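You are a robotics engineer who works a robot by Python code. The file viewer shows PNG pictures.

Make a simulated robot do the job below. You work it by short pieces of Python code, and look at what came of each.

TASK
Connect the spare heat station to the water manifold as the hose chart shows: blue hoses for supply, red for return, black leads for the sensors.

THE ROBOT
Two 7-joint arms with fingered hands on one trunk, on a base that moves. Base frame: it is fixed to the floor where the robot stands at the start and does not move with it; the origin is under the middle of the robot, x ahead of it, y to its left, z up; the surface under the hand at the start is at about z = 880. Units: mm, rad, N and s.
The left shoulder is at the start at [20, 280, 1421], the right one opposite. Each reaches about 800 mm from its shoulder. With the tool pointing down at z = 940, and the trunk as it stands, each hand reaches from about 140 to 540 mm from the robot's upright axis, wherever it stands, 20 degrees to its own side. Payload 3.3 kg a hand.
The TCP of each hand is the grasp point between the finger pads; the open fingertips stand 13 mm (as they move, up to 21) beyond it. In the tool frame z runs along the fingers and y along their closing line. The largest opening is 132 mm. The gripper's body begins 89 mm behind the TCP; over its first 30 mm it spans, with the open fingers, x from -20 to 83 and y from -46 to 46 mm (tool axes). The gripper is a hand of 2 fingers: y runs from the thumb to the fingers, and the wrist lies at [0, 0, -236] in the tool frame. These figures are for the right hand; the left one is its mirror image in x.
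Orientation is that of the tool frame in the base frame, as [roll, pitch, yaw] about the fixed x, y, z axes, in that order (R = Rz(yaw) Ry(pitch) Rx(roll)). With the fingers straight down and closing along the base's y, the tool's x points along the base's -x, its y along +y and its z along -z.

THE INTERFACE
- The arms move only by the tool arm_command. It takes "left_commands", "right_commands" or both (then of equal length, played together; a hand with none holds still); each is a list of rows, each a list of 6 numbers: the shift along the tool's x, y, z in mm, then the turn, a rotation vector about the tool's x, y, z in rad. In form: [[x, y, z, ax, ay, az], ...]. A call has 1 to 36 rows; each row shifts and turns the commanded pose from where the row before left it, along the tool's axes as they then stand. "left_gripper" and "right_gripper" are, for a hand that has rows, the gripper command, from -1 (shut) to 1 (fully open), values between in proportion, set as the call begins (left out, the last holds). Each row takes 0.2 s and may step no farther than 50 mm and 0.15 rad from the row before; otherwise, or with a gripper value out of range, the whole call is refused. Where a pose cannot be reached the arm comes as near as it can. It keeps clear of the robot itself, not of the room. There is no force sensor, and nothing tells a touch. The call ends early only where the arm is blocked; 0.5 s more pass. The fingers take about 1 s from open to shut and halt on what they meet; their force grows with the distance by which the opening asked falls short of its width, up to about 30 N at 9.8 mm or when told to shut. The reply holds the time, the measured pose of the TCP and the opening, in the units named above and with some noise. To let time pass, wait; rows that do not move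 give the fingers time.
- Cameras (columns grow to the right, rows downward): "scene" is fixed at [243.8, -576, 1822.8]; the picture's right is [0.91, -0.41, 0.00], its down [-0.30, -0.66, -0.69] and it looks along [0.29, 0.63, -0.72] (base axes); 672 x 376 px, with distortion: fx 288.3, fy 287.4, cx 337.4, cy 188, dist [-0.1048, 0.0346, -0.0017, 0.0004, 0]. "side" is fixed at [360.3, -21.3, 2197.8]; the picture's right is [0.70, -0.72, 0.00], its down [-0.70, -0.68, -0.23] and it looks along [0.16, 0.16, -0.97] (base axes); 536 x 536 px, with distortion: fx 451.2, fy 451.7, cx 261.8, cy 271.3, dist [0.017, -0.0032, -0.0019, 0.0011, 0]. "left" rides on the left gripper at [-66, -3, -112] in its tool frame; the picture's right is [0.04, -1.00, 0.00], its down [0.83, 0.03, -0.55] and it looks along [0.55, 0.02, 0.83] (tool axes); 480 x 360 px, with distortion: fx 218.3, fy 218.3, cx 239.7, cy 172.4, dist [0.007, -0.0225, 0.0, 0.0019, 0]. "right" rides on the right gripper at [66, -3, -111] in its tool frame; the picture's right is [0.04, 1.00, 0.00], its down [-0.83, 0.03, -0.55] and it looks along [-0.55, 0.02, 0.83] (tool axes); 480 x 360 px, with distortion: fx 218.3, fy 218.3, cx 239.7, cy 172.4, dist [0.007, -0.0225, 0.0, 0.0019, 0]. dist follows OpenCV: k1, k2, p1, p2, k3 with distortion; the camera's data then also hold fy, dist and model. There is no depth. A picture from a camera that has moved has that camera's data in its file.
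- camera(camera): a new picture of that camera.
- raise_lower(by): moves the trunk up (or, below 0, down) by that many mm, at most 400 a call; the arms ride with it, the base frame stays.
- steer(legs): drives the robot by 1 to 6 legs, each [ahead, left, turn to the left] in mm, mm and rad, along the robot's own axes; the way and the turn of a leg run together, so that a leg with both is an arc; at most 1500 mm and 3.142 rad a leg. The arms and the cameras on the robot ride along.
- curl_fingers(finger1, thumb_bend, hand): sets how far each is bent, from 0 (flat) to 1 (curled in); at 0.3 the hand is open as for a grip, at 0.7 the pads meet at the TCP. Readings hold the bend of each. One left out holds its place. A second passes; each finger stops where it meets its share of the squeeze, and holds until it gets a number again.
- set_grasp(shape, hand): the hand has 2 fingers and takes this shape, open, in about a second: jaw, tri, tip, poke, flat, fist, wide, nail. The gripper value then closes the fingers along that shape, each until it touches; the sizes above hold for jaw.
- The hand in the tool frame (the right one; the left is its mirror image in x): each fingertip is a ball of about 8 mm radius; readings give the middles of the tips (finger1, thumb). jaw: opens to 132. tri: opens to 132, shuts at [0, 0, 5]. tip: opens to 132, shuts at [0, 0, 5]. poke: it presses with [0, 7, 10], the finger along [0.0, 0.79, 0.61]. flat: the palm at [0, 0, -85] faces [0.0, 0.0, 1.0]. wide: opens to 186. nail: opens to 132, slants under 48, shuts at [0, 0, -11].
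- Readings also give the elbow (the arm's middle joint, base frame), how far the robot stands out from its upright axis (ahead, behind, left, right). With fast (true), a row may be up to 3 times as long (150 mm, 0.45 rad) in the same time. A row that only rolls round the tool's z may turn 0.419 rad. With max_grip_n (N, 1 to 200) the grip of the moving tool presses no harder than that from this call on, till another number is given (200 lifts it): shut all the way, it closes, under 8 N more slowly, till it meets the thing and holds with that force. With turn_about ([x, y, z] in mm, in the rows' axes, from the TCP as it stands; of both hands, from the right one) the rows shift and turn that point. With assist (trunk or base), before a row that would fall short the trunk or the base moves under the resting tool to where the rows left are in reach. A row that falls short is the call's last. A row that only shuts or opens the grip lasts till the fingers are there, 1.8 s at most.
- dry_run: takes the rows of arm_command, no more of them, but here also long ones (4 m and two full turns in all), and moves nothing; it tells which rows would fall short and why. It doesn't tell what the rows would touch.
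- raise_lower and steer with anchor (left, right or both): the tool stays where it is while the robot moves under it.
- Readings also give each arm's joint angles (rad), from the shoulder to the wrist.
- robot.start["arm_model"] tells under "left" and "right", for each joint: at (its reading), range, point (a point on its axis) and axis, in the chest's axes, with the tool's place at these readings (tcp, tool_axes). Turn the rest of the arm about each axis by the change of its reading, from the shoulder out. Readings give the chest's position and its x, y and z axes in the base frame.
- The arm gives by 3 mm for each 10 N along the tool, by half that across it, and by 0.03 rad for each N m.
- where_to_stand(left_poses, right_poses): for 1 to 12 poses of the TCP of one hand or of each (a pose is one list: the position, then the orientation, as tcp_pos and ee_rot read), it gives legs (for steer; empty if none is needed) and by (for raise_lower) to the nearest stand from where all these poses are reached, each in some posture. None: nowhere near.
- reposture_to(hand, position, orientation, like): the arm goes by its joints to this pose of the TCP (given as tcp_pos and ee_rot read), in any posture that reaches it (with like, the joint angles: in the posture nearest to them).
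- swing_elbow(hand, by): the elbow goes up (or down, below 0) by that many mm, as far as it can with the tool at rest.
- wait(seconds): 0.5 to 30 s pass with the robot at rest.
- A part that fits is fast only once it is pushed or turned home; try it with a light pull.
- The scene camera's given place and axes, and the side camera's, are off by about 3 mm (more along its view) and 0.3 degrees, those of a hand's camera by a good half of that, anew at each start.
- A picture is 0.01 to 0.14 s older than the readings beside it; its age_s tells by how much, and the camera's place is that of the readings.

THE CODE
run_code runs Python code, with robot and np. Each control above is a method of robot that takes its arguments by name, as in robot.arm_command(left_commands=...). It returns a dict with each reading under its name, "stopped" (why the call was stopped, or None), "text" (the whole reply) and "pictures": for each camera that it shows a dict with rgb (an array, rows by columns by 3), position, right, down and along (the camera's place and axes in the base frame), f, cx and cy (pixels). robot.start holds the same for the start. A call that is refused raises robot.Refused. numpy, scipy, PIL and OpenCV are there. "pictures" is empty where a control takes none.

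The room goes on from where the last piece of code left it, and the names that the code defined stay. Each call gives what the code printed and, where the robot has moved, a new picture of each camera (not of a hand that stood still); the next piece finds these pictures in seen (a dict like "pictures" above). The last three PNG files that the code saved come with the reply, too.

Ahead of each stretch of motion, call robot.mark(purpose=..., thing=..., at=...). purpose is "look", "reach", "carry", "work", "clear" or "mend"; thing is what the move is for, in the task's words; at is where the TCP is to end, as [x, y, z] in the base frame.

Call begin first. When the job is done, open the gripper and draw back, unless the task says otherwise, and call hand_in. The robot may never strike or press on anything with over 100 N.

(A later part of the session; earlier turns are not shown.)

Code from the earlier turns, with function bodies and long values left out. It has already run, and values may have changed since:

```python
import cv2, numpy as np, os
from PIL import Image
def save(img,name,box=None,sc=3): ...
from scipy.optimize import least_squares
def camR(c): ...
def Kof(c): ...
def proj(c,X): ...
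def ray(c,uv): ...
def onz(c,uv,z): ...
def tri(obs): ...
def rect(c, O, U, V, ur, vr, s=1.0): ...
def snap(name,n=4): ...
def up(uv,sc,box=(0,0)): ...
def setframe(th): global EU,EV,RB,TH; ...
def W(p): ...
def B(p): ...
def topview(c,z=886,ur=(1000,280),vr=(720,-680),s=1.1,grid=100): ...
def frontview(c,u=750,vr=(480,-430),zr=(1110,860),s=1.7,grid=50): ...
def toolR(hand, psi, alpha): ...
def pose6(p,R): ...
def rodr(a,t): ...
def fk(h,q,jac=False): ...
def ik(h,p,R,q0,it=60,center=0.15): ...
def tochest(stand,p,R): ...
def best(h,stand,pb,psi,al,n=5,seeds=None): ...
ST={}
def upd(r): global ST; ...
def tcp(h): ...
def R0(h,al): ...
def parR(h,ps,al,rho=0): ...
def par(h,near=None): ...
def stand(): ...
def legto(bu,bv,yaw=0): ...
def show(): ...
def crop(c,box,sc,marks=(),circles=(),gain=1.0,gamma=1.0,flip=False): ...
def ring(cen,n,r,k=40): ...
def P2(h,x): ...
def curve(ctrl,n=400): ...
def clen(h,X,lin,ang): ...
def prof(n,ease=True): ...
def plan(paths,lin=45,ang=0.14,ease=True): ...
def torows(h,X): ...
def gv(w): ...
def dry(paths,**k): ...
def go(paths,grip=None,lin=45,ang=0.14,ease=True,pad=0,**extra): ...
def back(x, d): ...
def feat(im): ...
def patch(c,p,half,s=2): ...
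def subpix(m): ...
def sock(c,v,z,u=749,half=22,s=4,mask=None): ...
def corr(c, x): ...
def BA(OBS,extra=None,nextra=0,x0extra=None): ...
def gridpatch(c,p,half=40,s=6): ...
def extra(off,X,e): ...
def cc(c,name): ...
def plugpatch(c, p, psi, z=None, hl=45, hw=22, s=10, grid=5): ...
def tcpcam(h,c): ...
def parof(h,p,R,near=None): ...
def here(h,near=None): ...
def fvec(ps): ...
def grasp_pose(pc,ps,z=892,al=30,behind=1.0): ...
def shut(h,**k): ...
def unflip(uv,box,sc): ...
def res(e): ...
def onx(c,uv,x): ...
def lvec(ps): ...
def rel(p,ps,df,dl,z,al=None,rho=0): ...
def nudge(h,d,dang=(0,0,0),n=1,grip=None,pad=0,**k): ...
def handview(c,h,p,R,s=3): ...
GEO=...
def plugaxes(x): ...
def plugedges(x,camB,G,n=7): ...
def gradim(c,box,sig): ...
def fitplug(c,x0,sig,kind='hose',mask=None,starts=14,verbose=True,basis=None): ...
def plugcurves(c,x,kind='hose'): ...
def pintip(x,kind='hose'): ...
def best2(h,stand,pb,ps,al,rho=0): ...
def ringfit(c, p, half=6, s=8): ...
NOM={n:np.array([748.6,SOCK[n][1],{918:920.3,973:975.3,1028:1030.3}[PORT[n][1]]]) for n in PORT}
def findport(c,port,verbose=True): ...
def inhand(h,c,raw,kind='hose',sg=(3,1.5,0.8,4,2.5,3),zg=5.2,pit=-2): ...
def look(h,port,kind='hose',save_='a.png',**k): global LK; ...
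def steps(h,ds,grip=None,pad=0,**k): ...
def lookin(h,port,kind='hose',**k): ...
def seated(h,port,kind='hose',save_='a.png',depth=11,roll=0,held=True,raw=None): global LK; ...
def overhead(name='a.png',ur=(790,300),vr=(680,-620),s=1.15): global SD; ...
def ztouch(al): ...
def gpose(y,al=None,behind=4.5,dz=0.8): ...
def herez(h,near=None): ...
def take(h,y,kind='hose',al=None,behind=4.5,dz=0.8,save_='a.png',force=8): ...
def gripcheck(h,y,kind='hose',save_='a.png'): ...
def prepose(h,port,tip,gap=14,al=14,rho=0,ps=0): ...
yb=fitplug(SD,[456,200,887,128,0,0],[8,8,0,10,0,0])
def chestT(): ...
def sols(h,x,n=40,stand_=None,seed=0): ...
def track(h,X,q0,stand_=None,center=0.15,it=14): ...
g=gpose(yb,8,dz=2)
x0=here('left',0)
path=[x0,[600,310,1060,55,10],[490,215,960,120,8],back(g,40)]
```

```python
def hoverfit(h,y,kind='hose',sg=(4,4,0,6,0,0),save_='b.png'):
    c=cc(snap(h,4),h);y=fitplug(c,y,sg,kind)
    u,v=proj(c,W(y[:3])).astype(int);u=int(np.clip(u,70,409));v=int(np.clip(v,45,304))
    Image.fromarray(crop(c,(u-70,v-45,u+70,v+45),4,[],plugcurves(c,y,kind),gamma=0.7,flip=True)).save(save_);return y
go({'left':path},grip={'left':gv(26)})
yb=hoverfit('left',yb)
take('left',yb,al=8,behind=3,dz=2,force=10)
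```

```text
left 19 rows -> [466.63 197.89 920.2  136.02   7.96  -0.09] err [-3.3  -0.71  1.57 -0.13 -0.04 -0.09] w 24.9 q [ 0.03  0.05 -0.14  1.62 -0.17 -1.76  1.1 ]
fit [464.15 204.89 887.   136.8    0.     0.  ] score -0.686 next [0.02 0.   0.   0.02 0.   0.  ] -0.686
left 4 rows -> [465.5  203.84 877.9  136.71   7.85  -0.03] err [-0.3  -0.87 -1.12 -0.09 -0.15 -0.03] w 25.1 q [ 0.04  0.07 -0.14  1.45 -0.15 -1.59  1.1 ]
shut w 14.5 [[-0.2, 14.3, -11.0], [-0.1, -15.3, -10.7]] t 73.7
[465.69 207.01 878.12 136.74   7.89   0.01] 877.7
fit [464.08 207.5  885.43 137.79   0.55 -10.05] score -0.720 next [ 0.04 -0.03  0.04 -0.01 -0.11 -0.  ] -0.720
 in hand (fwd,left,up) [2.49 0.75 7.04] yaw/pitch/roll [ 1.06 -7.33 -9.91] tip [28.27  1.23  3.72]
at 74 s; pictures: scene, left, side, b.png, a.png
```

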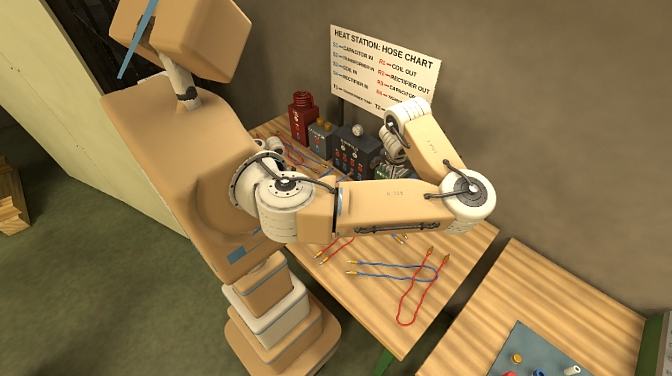

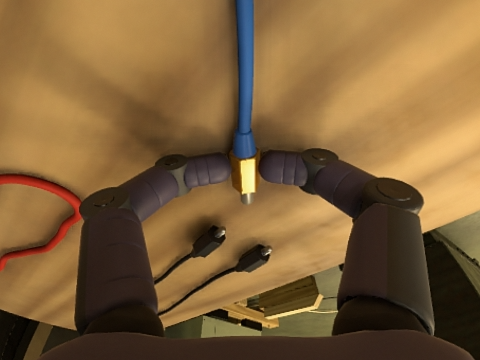

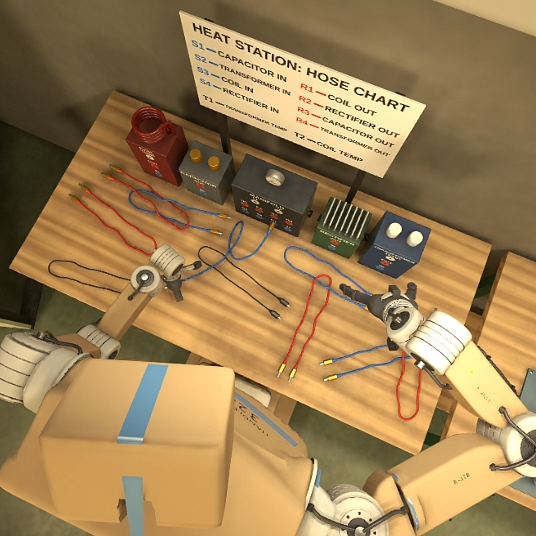

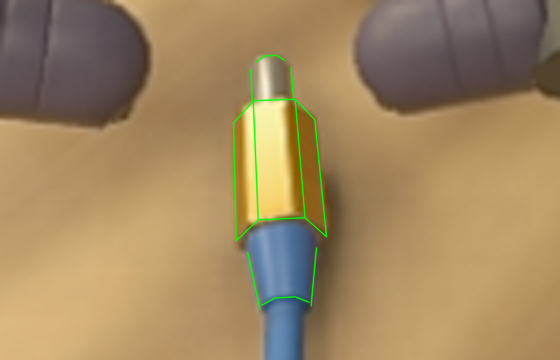

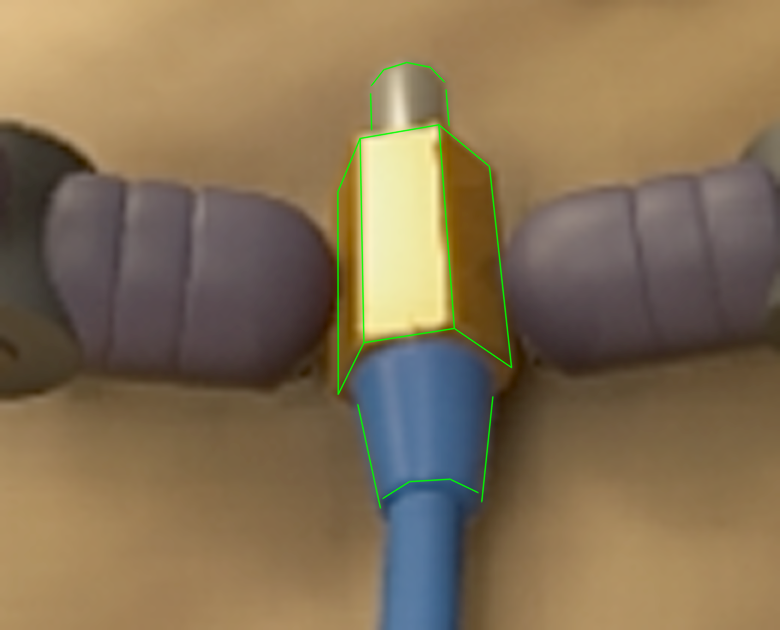

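```python
def lift(h,kind='hose',force=30,save_='a.png',dz=(1,1,2,8,12)):
    global TIP
    steps(h,[(0,0,z) for z in dz],max_grip_n=force)
    raw=snap(h,3);c=cc(raw,h);y2=inhand(h,c,raw,kind,sg=(4,1.5,2,4,4,12),zg=6.5,pit=-3)
    p,R=tcpcam(h,raw);f=B(R[:,0])*(1 if h=='left' else -1);z=B(R[:,2]);M=np.array([f,np.cross(-z,f),-z]).T
    TIP=M.T@(pintip(y2,kind)-B(p));print(ST[h+'_fingertips'])
    Image.fromarray(crop(c,(185,110,315,215),5,[],plugcurves(c,y2,kind),gamma=0.7,flip=True)).save(save_)
robot.mark(purpose='carry',thing='blue hose plug to COIL IN',at=W([735,387,914]).tolist())
lift('left')
```

```text
steps [466.44 205.92 901.93 136.79   7.75   0.01] moved [ 0.75 -1.1  23.81  0.05 -0.13  0.01] asked [ 0.  0. 24.  0.  0.  0.] w 9.6 t 75.2
fit [464.   206.83 909.36 137.8   -0.03 -23.3 ] score -0.737 next [-0.17  0.21 -0.22 -0.02  0.15 -0.26] -0.737
 in hand (fwd,left,up) [3.38 1.   7.04] yaw/pitch/roll [  1.02  -7.78 -23.18] tip [29.14  1.46  3.52]
[[-1.0, 10.9, -13.1], [0.1, -13.6, -12.8]]
at 75 s; pictures: scene, left, side, a.png
```

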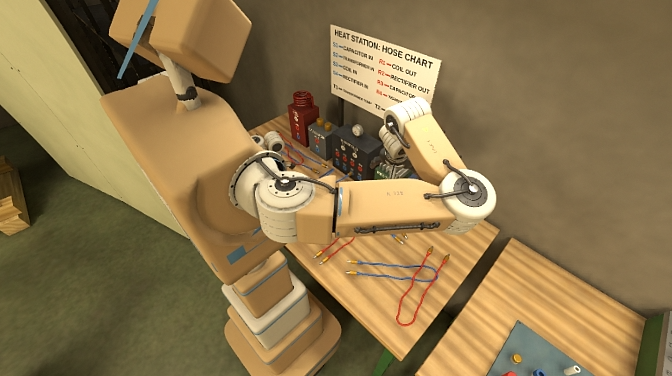

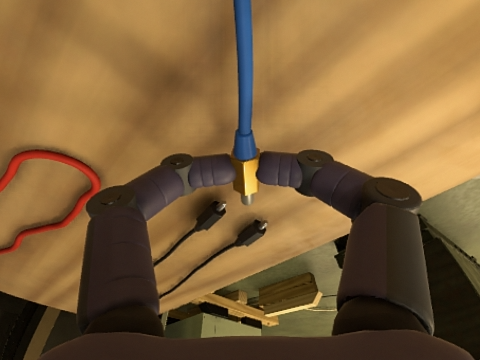

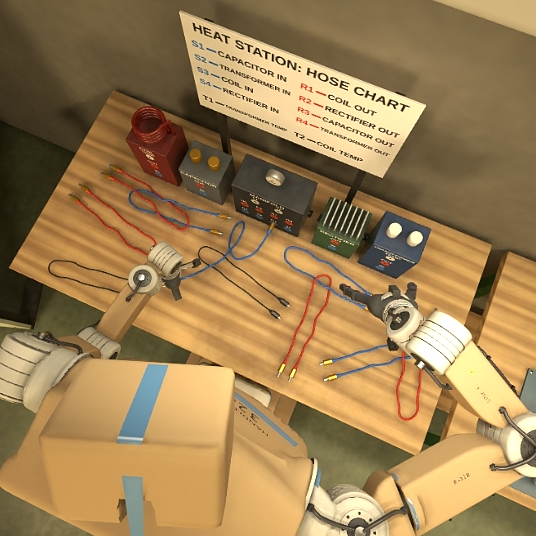

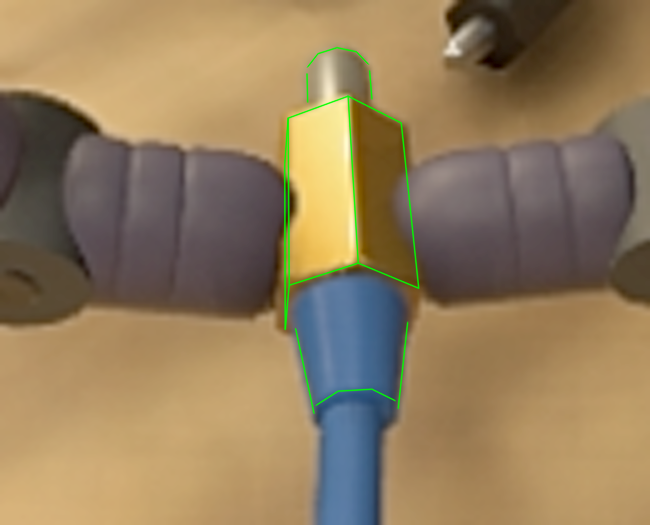

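```python
x0=here('left',137)
path=[x0,[490,255,940,110,10],[590,330,950,45,12]]
r=dry({'left':path},lin=30,ang=0.12)
if 'short' not in r['text']:
    go({'left':path},lin=30,ang=0.12)
    raw=snap('left',3);c=cc(raw,'left');y2=inhand('left',c,raw,sg=(4,1.5,2,5,6,20),zg=6.5,pit=-5)
    Image.fromarray(crop(c,(185,110,315,215),5,[],plugcurves(c,y2),gamma=0.7,flip=True)).save('a.png')
```

```text
15 rows: every row is in reach
left fingertips at the last pose, as now bent (base frame): [[450.0, 504.0, 962.0], [429.0, 514.0, 962.0]]
left 15 rows -> [591.21 329.7  949.4   44.92  11.97   0.2 ] err [ 1.21 -0.3  -0.6  -0.08 -0.03  0.2 ] w 9.1 q [ 0.34  0.29  0.1   1.28 -0.92 -1.42 -0.04]
fit [591.61 331.97 957.61  48.79  11.68 -22.62] score -0.701 next [-0.66 -0.72  0.72  0.12  0.24 -0.2 ] -0.698
 in hand (fwd,left,up) [2.9  0.78 7.12] yaw/pitch/roll [  3.83  -0.34 -22.01] tip [28.85  2.52  6.97]
at 80 s; pictures: scene, left, side, a.png
```

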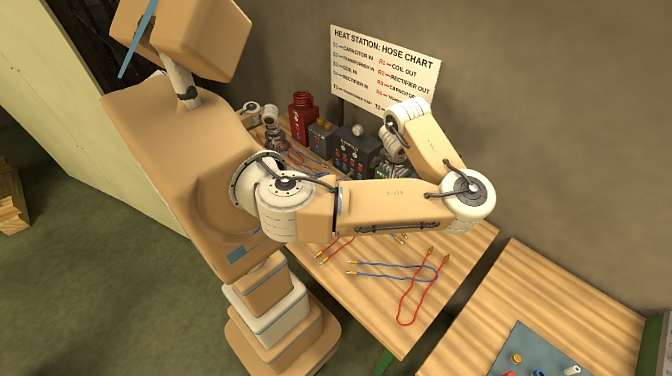

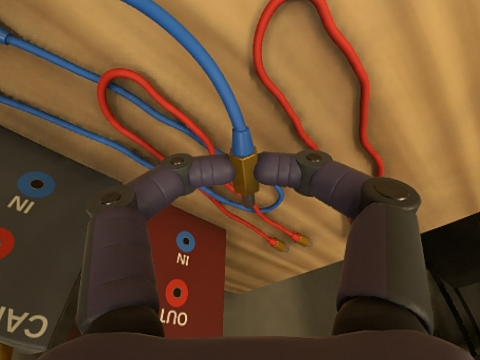

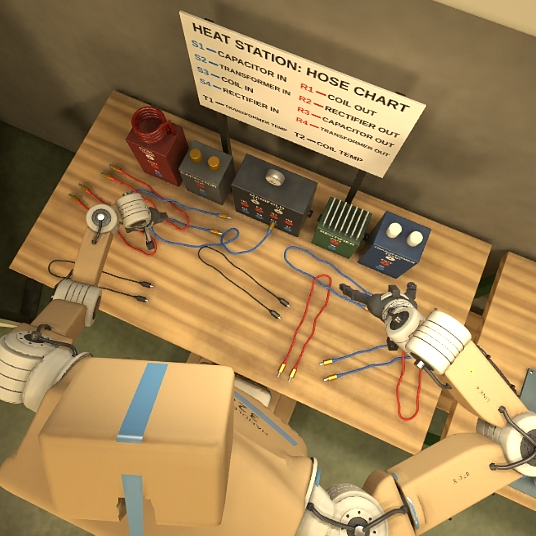

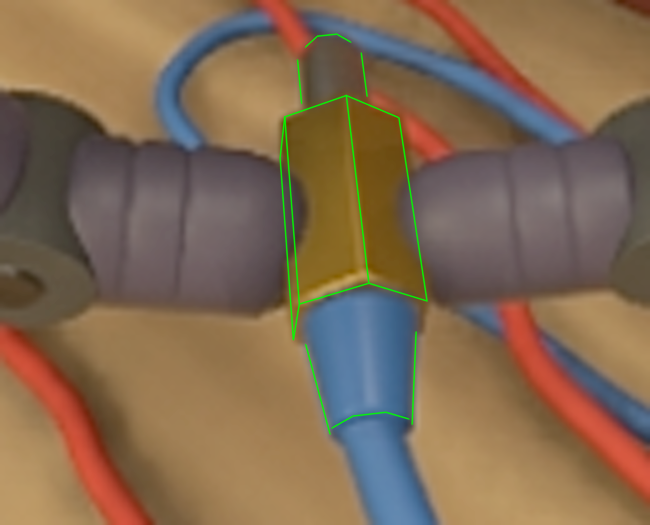

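```python
upd(robot.raise_lower(by=-165,anchor='left'));show()
pre=prepose('left','coil_in',[28.85,2.5,7],ps=-3,gap=13)+[2,0,-2,0,0,0];print(pre)
x0=here('left',45)
path=[x0,[650,378,925,5,14],pre]
r=dry({'left':path},lin=28,ang=0.12)
r2=robot.dry_run(left_commands=torows('left',plan({'left':path},lin=28,ang=0.12)['left'])+torows('left',np.array([pre,pre+[38,0,6,0,0,0]])));print(r2['text'][:200])
if 'short' not in r['text']:
    go({'left':path},lin=28,ang=0.12)
    d=look('left','coil_in',sg=(4,1.5,1.5,5,6,20),zg=7,pit=-1)
```

```text
t 82.2 stand [168.24 -68.7    0.3 ] chest [185.2, -6.0, 1333.8]
left [590.01 328.44 947.9   45.03  11.97   0.2 ] w 9.1 q [ 0.5  -0.07  0.62  1.65 -1.02 -2.02 -0.42] tips [[-0.3, 11.3, -11.3], [-0.3, -11.3, -12.7]]
right [ 605.18 -297.6  1102.6    24.93   29.91    0.03] w 132.1 q [ 1.5   0.83 -1.26  2.13 -1.46 -0.3   0.81] tips [[-0.3, 73.7, 4.9], [0.1, -73.9, 4.9]]
[709.71 386.68 905.83  -3.    14.     0.  ]
9 rows: every row is in reach
left fingertips at the last pose, as now bent (base frame): [[534.0, 594.0, 916.0], [527.0, 616.0, 917.0]]
left hand would fall short: row 10 (row 10: the arm is stretched; short by 5.0 mm and 0.0 rad; the last pose is in reach with the trunk moved by -50.0 mm; with assist the robot looks for a place from 
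left 9 rows -> [710.43 385.43 906.    -3.08  13.98  -0.2 ] err [ 0.72 -1.25  0.17 -0.08 -0.02 -0.2 ] w 9.0 q [ 0.86  0.41  0.15  0.62 -0.81 -1.21 -1.21]
fit [711.99 387.01 913.33   0.71  14.2   31.31] score -0.682 next [ 0.5  -0.02 -0.46  0.07  0.53 -0.1 ] -0.680
 in hand (fwd,left,up) [2.9  0.57 7.85] yaw/pitch/roll [ 3.67  0.18 32.47] tip [28.85  2.23  7.93]
port coil_in [748.6  389.51 920.34] shift [-0.    2.71  0.04] n 1
tip->port [11.4   2.19  0.63] plug yaw/pitch [ 0.71 14.2 ]
at 85 s; pictures: scene, right, left, side, a.png
```

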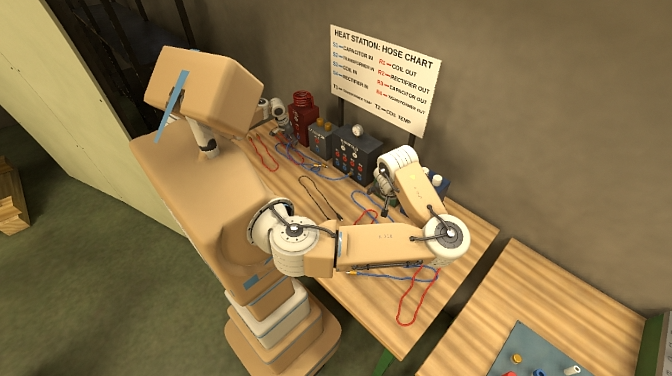

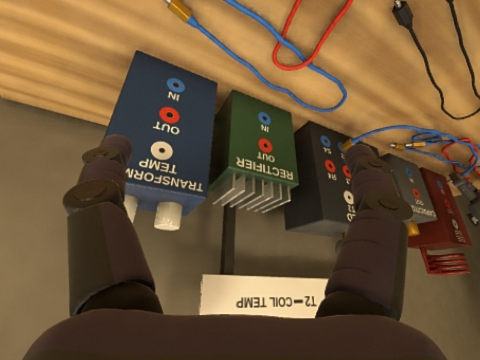

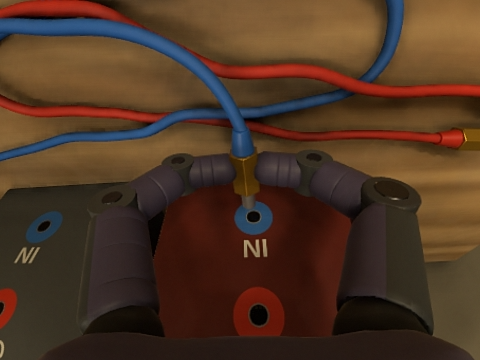

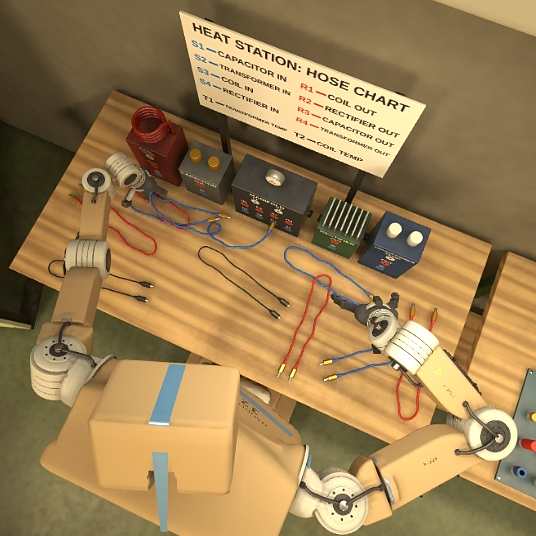

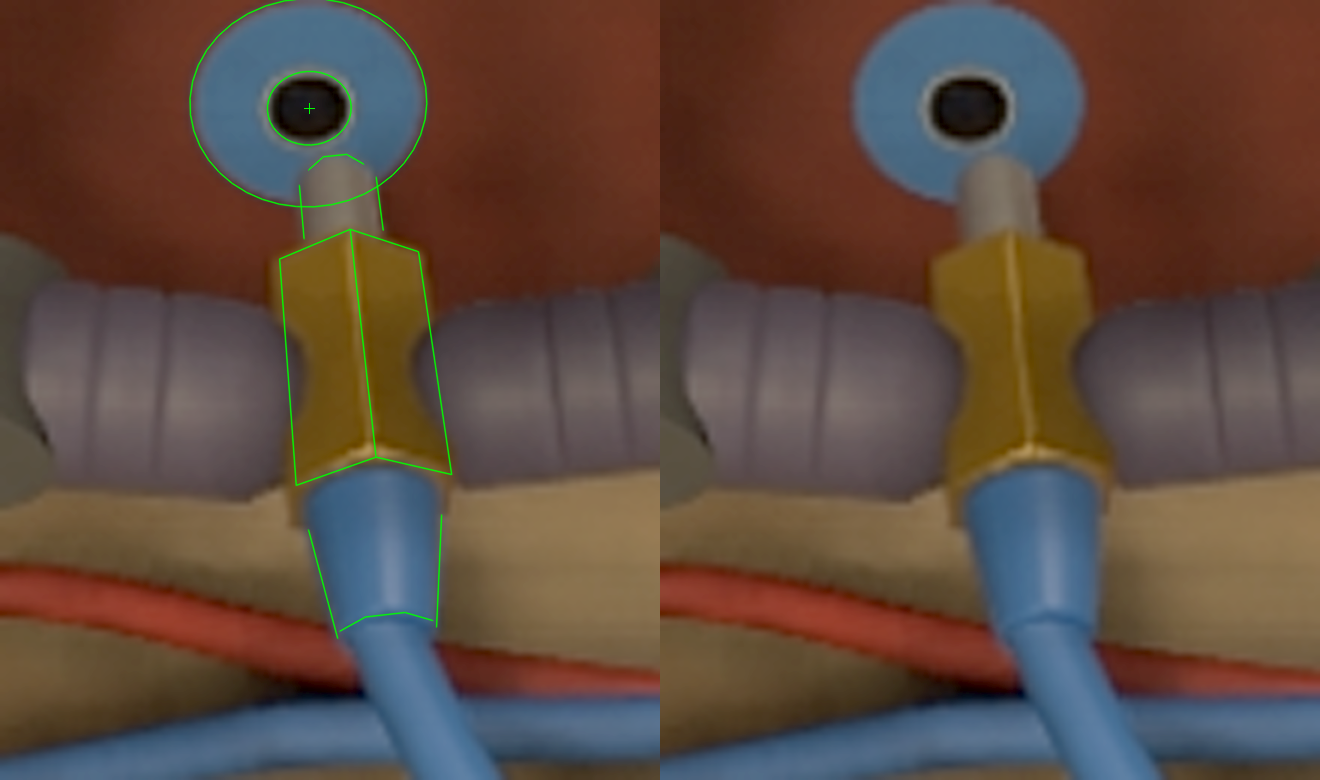

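```python
PANEL={'left':1.8,'right':0.5}
def findport(c,port,verbose=True,h=None):
    obs=[];h=h or CURH
    for n,p in NOM.items():
        if np.linalg.norm(p-NOM[port])>(80 if port[0] in'SRT' else 120): continue
        uv=proj(c,W(p))
        if not(25<uv[0]<455 and 20<uv[1]<335): continue
        q,r,s_=ringfit(c,p+[0,1.0*(h=='left'),0])
        if verbose: print('  ',n,(q-p)[1:],'r %.2f s %.2f'%(r,s_))
        if s_>0.5 and abs(r-12.6)<0.9: obs.append((n,q,r,s_))
    cb=B(c['position'])
    def res(d):
        r=[];k=(748.6+d[0]-cb[0])/(748.6-cb[0])
        for n,q,rr,s_ in obs:
            w=(s_/.75)**2*(2 if n==port else 1);r+=list(w*((cb+(q-cb)*k)-NOM[n]-d)[1:]/0.25)
            if s_>0.65: r.append((rr*k-12.7)/0.15)
        return np.r_[r,(d[0]-PANEL[h])/1.0]
    d=least_squares(res,[0,0,0],loss='soft_l1').x
    tg=[o for o in obs if o[0]==port]
    k=(748.6+d[0]-cb[0])/(748.6-cb[0]);p=cb+(tg[0][1]-cb)*k if tg else NOM[port]+d
    print('port',port,p,'shift',d,'n',len(obs),'own',bool(tg));return p
CURH='left'
upd(robot.raise_lower(by=-65,anchor='left'));show()
SG=dict(sg=(4,1.5,1.2,5,6,20),zg=7,pit=-1)
d=look('left','coil_in',**SG)
robot.mark(purpose='work',thing='blue hose plug into COIL IN',at=W([735,388,914]).tolist())
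nudge('left',d-[1.5,0,0],n=2)
d=look('left','coil_in',**SG)
```

```text
t 87.1 stand [168.24 -68.7    0.3 ] chest [186.6, -5.5, 1265.0]
left [710.35 384.93 906.1   -3.08  13.98  -0.2 ] w 9.0 q [ 0.93  0.39  0.34  0.76 -1.08 -1.47 -1.05] tips [[0.2, 11.2, -13.3], [-0.3, -11.3, -12.7]]
right [ 606.22 -296.81 1038.2    24.89   30.08   -0.03] w 132.1 q [ 1.51  0.83 -1.26  2.15 -1.46 -0.3   0.82] tips [[-0.3, 73.7, 4.9], [0.1, -73.9, 4.9]]
fit [712.23 385.94 914.53   1.17  13.64  26.3 ] score -0.682 next [ 0.21 -0.26 -0.11 -0.47 -0.07  5.05] -0.680
 in hand (fwd,left,up) [3.2  0.75 7.4 ] yaw/pitch/roll [ 4.01 -0.23 27.56] tip [29.14  2.56  7.3 ]
port coil_in [751.49 388.8  919.74] shift [ 2.89  2.01 -0.57] n 2 own True
tip->port [14.    2.34 -0.92] plug yaw/pitch [ 1.17 13.64]
nudge [723.52 388.15 905.76  -2.99  13.97  -0.29] moved [12.66  2.92 -0.82  0.02  0.05 -0.04] w 9.0 t 87.9
fit [725.68 388.73 913.22   1.52  15.28  25.67] score -0.696 next [ -0.29  -0.11   0.32  -0.17  -1.22 -54.91] -0.692
 in hand (fwd,left,up) [3.86 0.66 6.72] yaw/pitch/roll [ 4.28  1.37 27.05] tip [29.78  2.59  7.35]
port coil_in [751.92 389.09 918.85] shift [ 3.32  2.29 -1.46] n 2 own True
tip->port [ 1.17 -0.31 -1.21] plug yaw/pitch [ 1.52 15.28]
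at 88 s; pictures: scene, right, left, side, a.png
```

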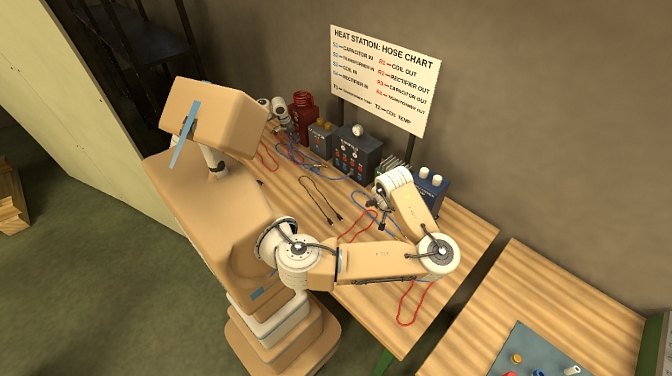

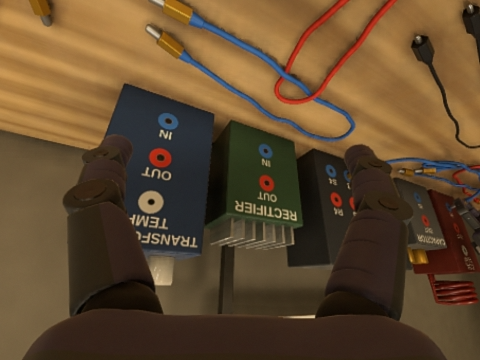

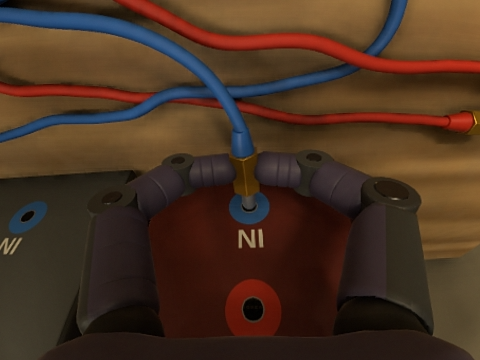

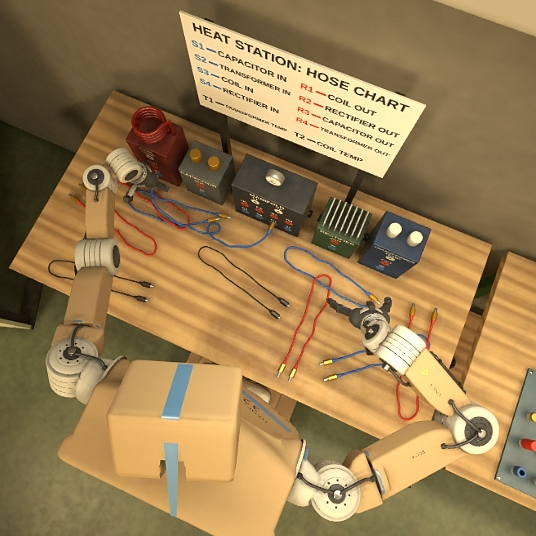

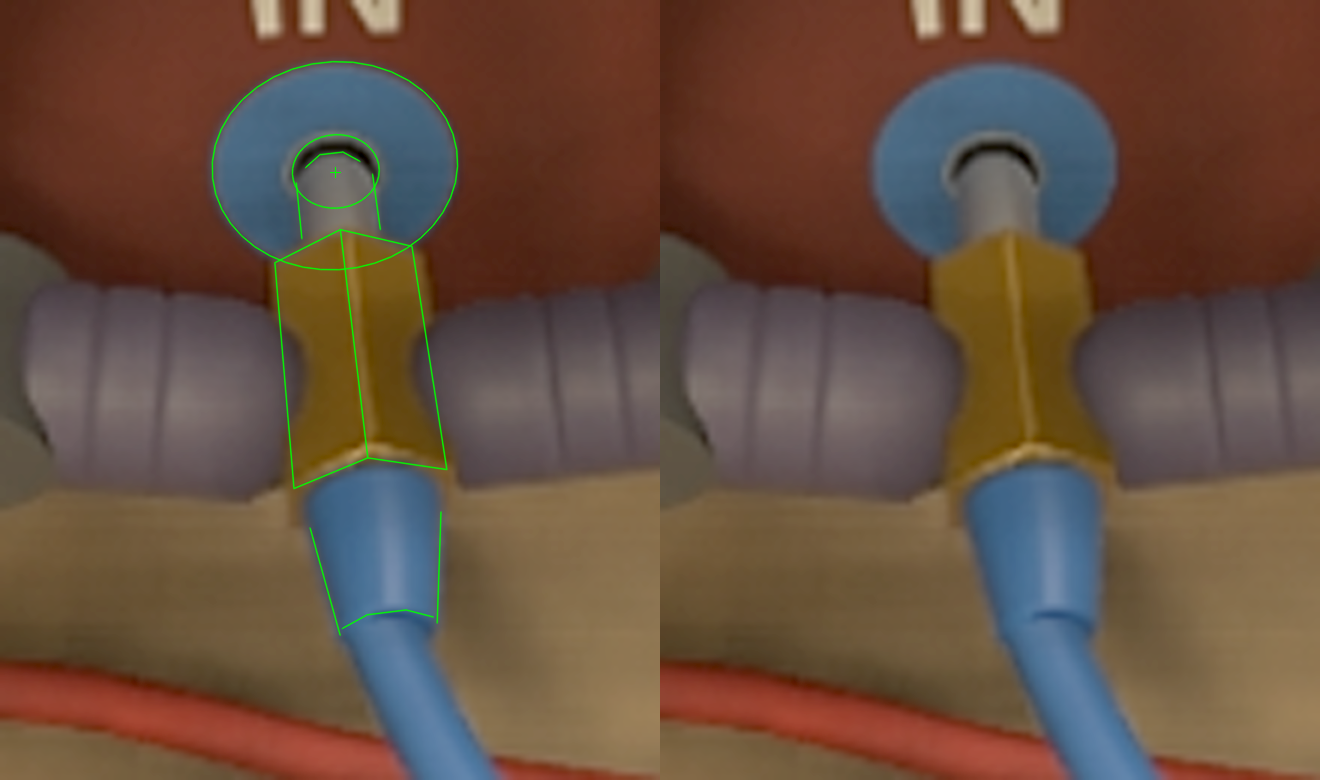

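```python
def push(h,port,kind='hose',over=7.5,up=1.0):
    y,pp,d=LK['y'],LK['pp'],LK['d'];rise=pp[2]-y[2];lat=pp[1]-y[1];Lp=GEO[kind]['Lp']
    a=max(d[0],0)+3.5;tot=d[0]+Lp+over;z0=0.5*d[2]
    rest=tot-a-6;n=int(np.ceil(rest/3.6))
    ds=[(a,d[1],z0),(3,(lat-d[1])/2,(rise-z0)*.5),(3,(lat-d[1])/2,(rise-z0)*.45)]+[(rest/n,0,((rise-z0)*.05+up)/n)]*n
    steps(h,ds,max_grip_n=30)
    roll=y[5];return seated(h,port,kind,depth=Lp-1,roll=roll)
push('left','coil_in')
```

```text
steps [741.09 388.66 908.34  -3.22  13.39  -0.14] moved [17.57  0.51  2.58 -0.22 -0.58  0.15] asked [22.67  0.36  6.64  0.    0.    0.  ] w 8.9 t 89.6
port coil_in [751.1  388.76 918.77] shift [ 2.5   1.96 -1.53] n 1 own False
fit [737.83 389.2  918.7   -0.99   0.34  34.35] score -0.703 next [ 0.08  0.   -0.04  0.02  0.13  0.03] -0.703
GAP body-panel 1.3 plug in hand [ -0.8   -0.33 -10.84]
at 90 s; pictures: scene, left, side, a.png
```

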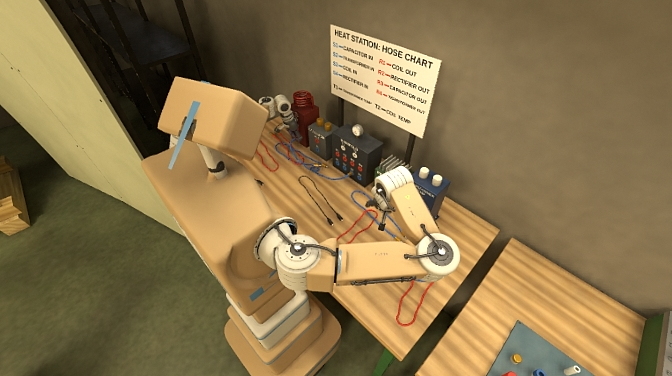

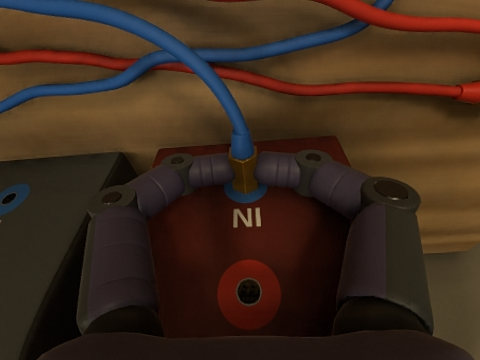

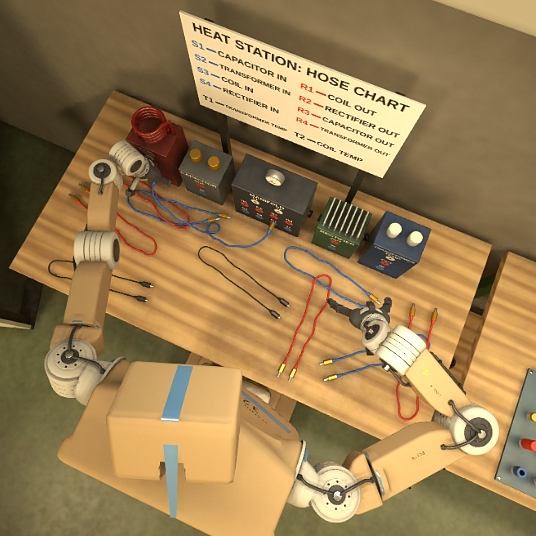

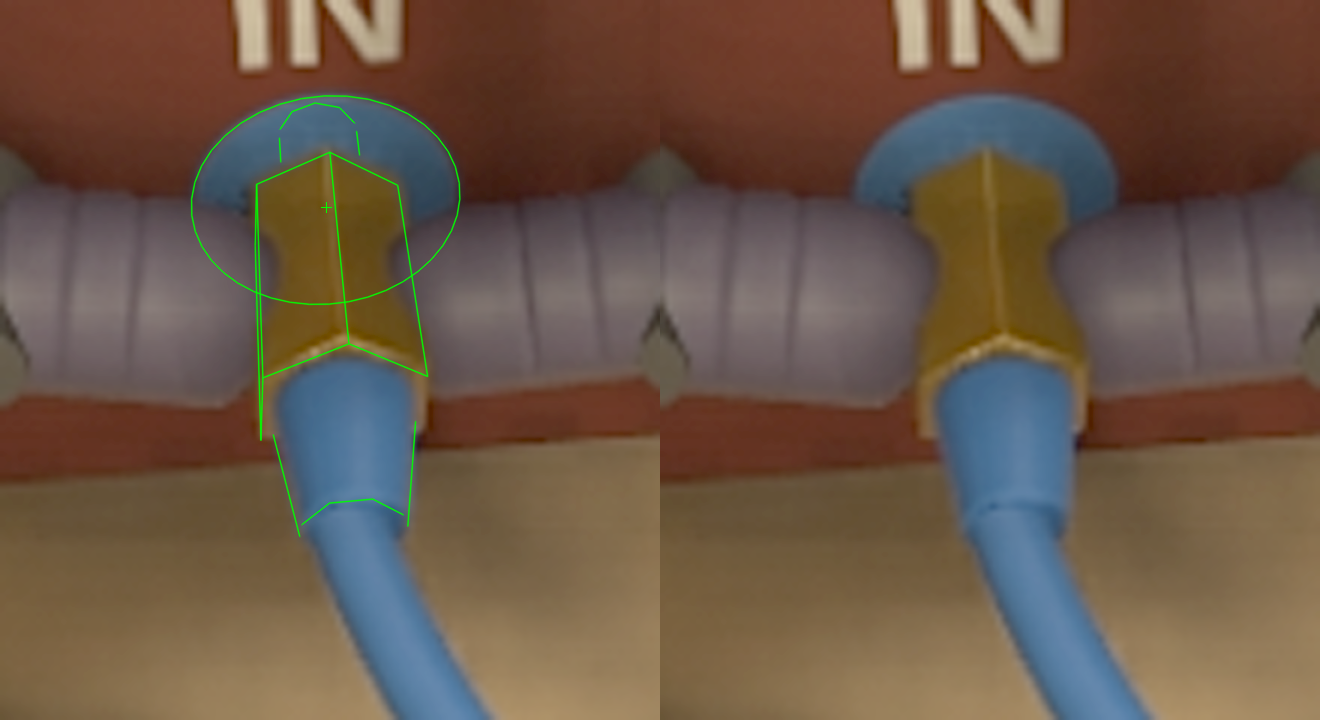

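```python
print(ST['left_joint angles'])
steps('left',[(1.5,0,1),(1.5,0,0.5)])
print(ST['left_joint angles'])
seated('left','coil_in',depth=13,roll=30)
```

```text
[1.094, 0.407, 0.14, 0.463, -0.733, -1.314, -1.314]
steps [742.67 388.81 908.7   -3.12  13.36  -0.17] moved [ 1.58  0.15  0.36  0.09 -0.03 -0.03] asked [3.  0.  1.5 0.  0.  0. ] w 8.9 t 90.4
[1.107, 0.403, 0.129, 0.442, -0.705, -1.307, -1.333]
port coil_in [749.07 389.46 920.11] shift [ 0.47  2.67 -0.09] n 2 own True
fit [738.22 389.42 920.     0.27   0.51  34.83] score -0.706 next [ 0.11 -0.03 -0.03 -0.    0.03 -0.25] -0.705
GAP body-panel -1.2 plug in hand [ -1.74  -0.34 -12.04]
at 90 s; pictures: scene, side, a.png
```

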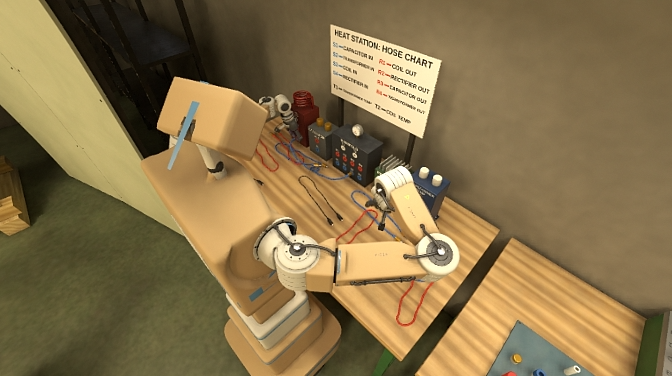

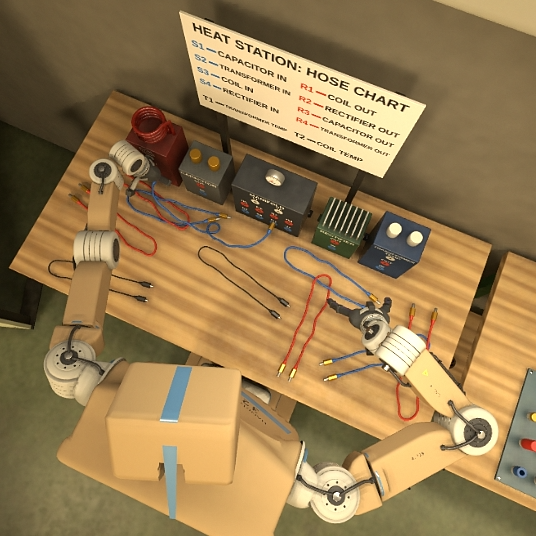

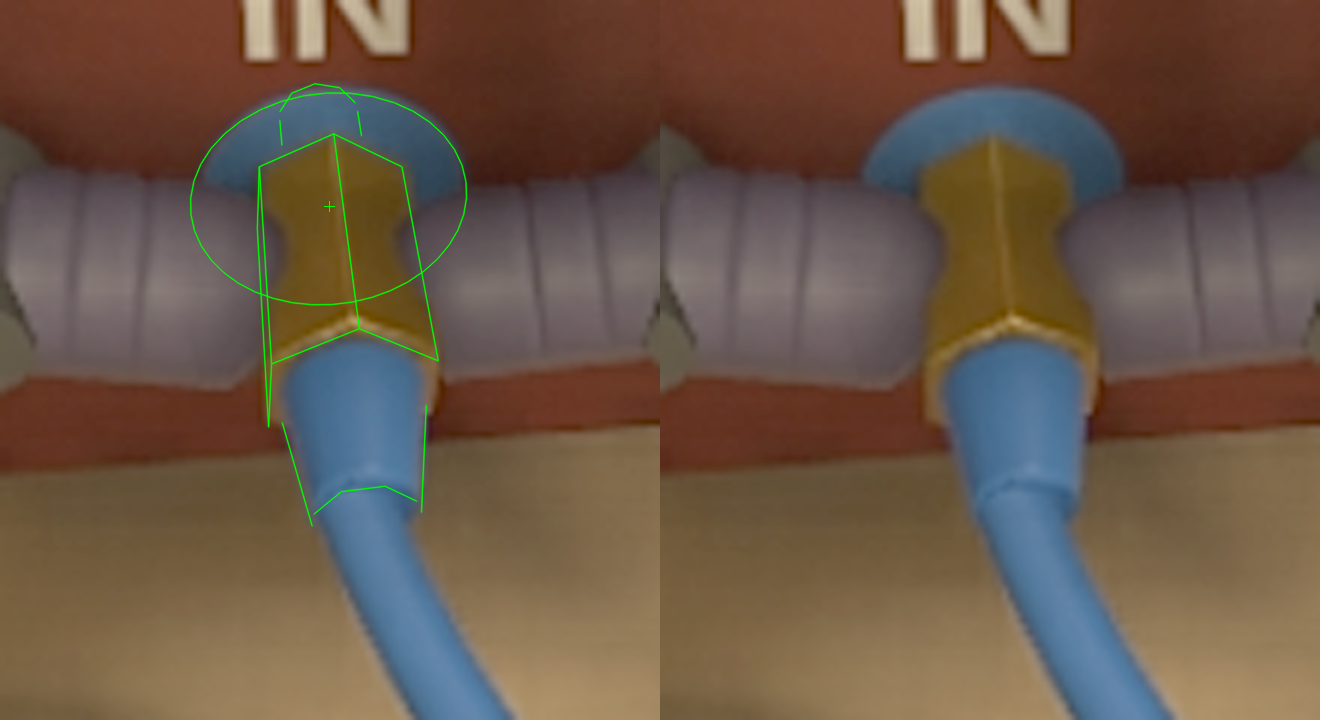

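```python
def arcfit(c,p,half=4,s=8,r=12.7,span=65):
    n=int((15+half)*s);im=np.sqrt(rect(c,W(p),EV,[0,0,1],(n/s,-n/s),(n/s,-n/s),s).astype(np.float32)/255)
    im=cv2.GaussianBlur(im,(0,0),2);gx=np.gradient(im,axis=1)*s;gy=np.gradient(im,axis=0)*s
    t=np.radians(np.linspace(-90-span,-90+span,50));ct,st=np.cos(t),np.sin(t)
    def sc(d):
        x=(n+(d[0]+r*ct)*s).astype(np.float32)[None];y=(n+(d[1]+r*st)*s).astype(np.float32)[None]
        v=cv2.remap(gx,x,y,1)[0]*ct[:,None]+cv2.remap(gy,x,y,1)[0]*st[:,None];return np.linalg.norm(v.mean(0))
    g=np.arange(-half,half+.1,0.25);bs=max(((sc((a,b)),a,b) for a in g for b in g))
    return np.array([p[0],p[1]-bs[1],p[2]-bs[2]])
def seated(h,port,kind='hose',save_='a.png',depth=13,roll=0,raw=None,u0=None):
    global LK
    raw=raw or snap(h,4);c=cc(raw,h);G=GEO[kind];L=G['Lb']/2+G['Lp']
    pp=arcfit(c,np.r_[u0 or 748.6+PANEL[h]+.5,NOM[port][1]+1.5*(h=='left'),NOM[port][2]-1])
    p,R=tcpcam(h,raw);T=[np.array(t) for t in ST[h+'_fingertips']]
    bl=[proj(c,p+R@(t+[0,np.sign(t[1])*o,0])) for t in T for o in(0,7)];hole=proj(c,W(pp))
    def mask(pts):
        m=np.ones(pts.shape[:2])
        for b in bl: m*=np.linalg.norm(pts-b,axis=2)>17
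        m[-10:-3]*=np.array([0,1,0,1,0,0,0])[:,None] if False else 1
        return m
    G0=dict(G);GEO['_s']=dict(G0);arm=L-depth;Bm=np.eye(6);Bm[1,3]=-arm*np.pi/180;Bm[2,4]=-arm*np.pi/180
    global plugedges
    pe=plugedges
    def nopin(x,camB,G_,n=7):
        A,Bq,w=pe(x,camB,G_);ax=plugaxes(x)[:,0];k=np.maximum((A-x[:3])@ax,(Bq-x[:3])@ax)<G_['Lb']/2+.1;return A[k],Bq[k],w[k]
    plugedges=nopin
    try:
        y=fitplug(c,np.r_[pp-[arm,0,0],0,0,roll],[2.5,0.3,0.15,1.5,1,14],kind,mask,basis=Bm);cur=plugcurves(c,y,kind)
    finally: plugedges=pe
    gap=pp[0]-y[0]-G['Lb']/2;print('GAP body-panel %.1f'%gap,'port',pp,'plug in hand',R.T@(W(y[:3])-p));LK=dict(c=c,raw=raw,y=y,pp=pp,gap=gap)
    u,v=np.round(hole).astype(int);u=int(np.clip(u,45,434));v=int(np.clip(v,65,330));bx=(u-45,v-65,u+45,v+28)
    Image.fromarray(np.hstack([crop(c,bx,6,[],cur+[ring(W(pp),EU,12.7)],gamma=0.6,flip=True),crop(c,bx,6,gamma=0.6,flip=True)])).save(save_)
    return gap
seated('left','coil_in',roll=30)
```

```text
fit [738.68 389.05 919.34  -0.35  -0.25  32.6 ] score -0.717 next [ 0.27  0.04 -0.1   0.39  0.58 -0.31] -0.714
GAP body-panel 0.2 port [750.9  389.05 919.3 ] plug in hand [ -1.42   0.01 -11.27]
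at 90 s; pictures: a.png
```

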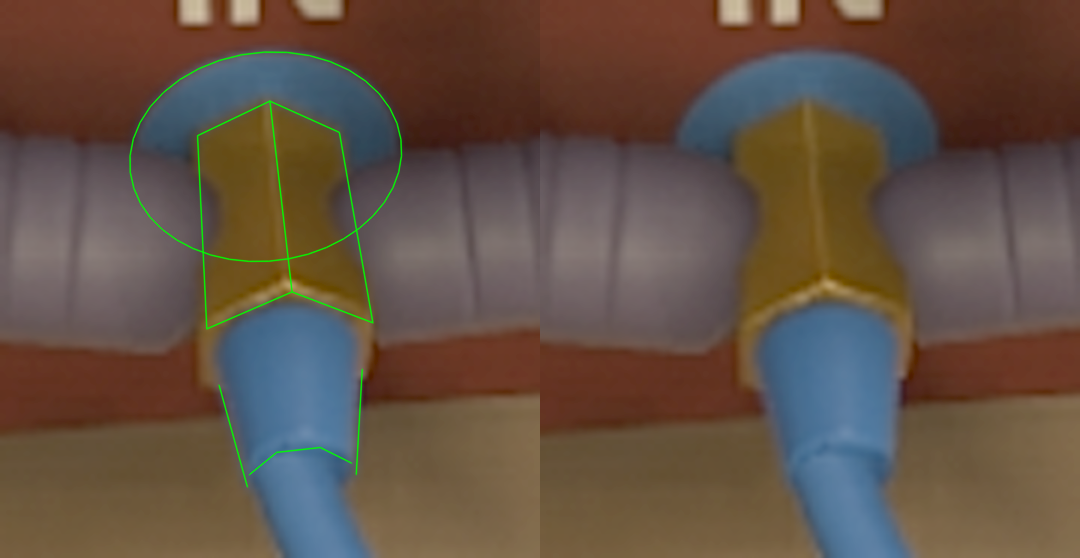

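```python
def tug(h,port,kind='hose',back_=11,dz=-1.5,roll=0):
    robot.mark(purpose='work',thing='light pull on the plug in '+port,at=W(here(h)[:3]-[4,0,0]).tolist())
    steps(h,[(-back_/3,0,dz/2),(-back_/3,0,dz/2),(-back_/3,0,0)],max_grip_n=5)
    return seated(h,port,kind,roll=roll,depth=GEO[kind]['Lp']-.5)
tug('left','coil_in',roll=30,dz=-2.5)
overhead('b.png',ur=(790,480),vr=(640,-60),s=2.1)
Image.fromarray(np.hstack([crop(snap('right',3),(380,130,480,220),7,gamma=0.7,flip=True),crop(snap('scene',4),(262,120,372,210),7,gamma=0.8)])).save('c.png')
```

```text
steps [739.94 387.92 910.06  -3.06  14.17  -0.02] moved [-2.73 -0.89  1.36  0.06  0.8   0.16] asked [-11.    0.   -2.5   0.    0.    0. ] w 9.9 t 91.4
fit [738.46 389.14 919.06  -0.28   0.06  34.82] score -0.706 next [ 0.03  0.   -0.04 -0.    0.02  0.07] -0.706
GAP body-panel 0.4 port [750.9  389.05 919.05] plug in hand [ 0.71 -1.14 -9.1 ]
at 91 s; pictures: scene, side, a.png, b.png, c.png
```

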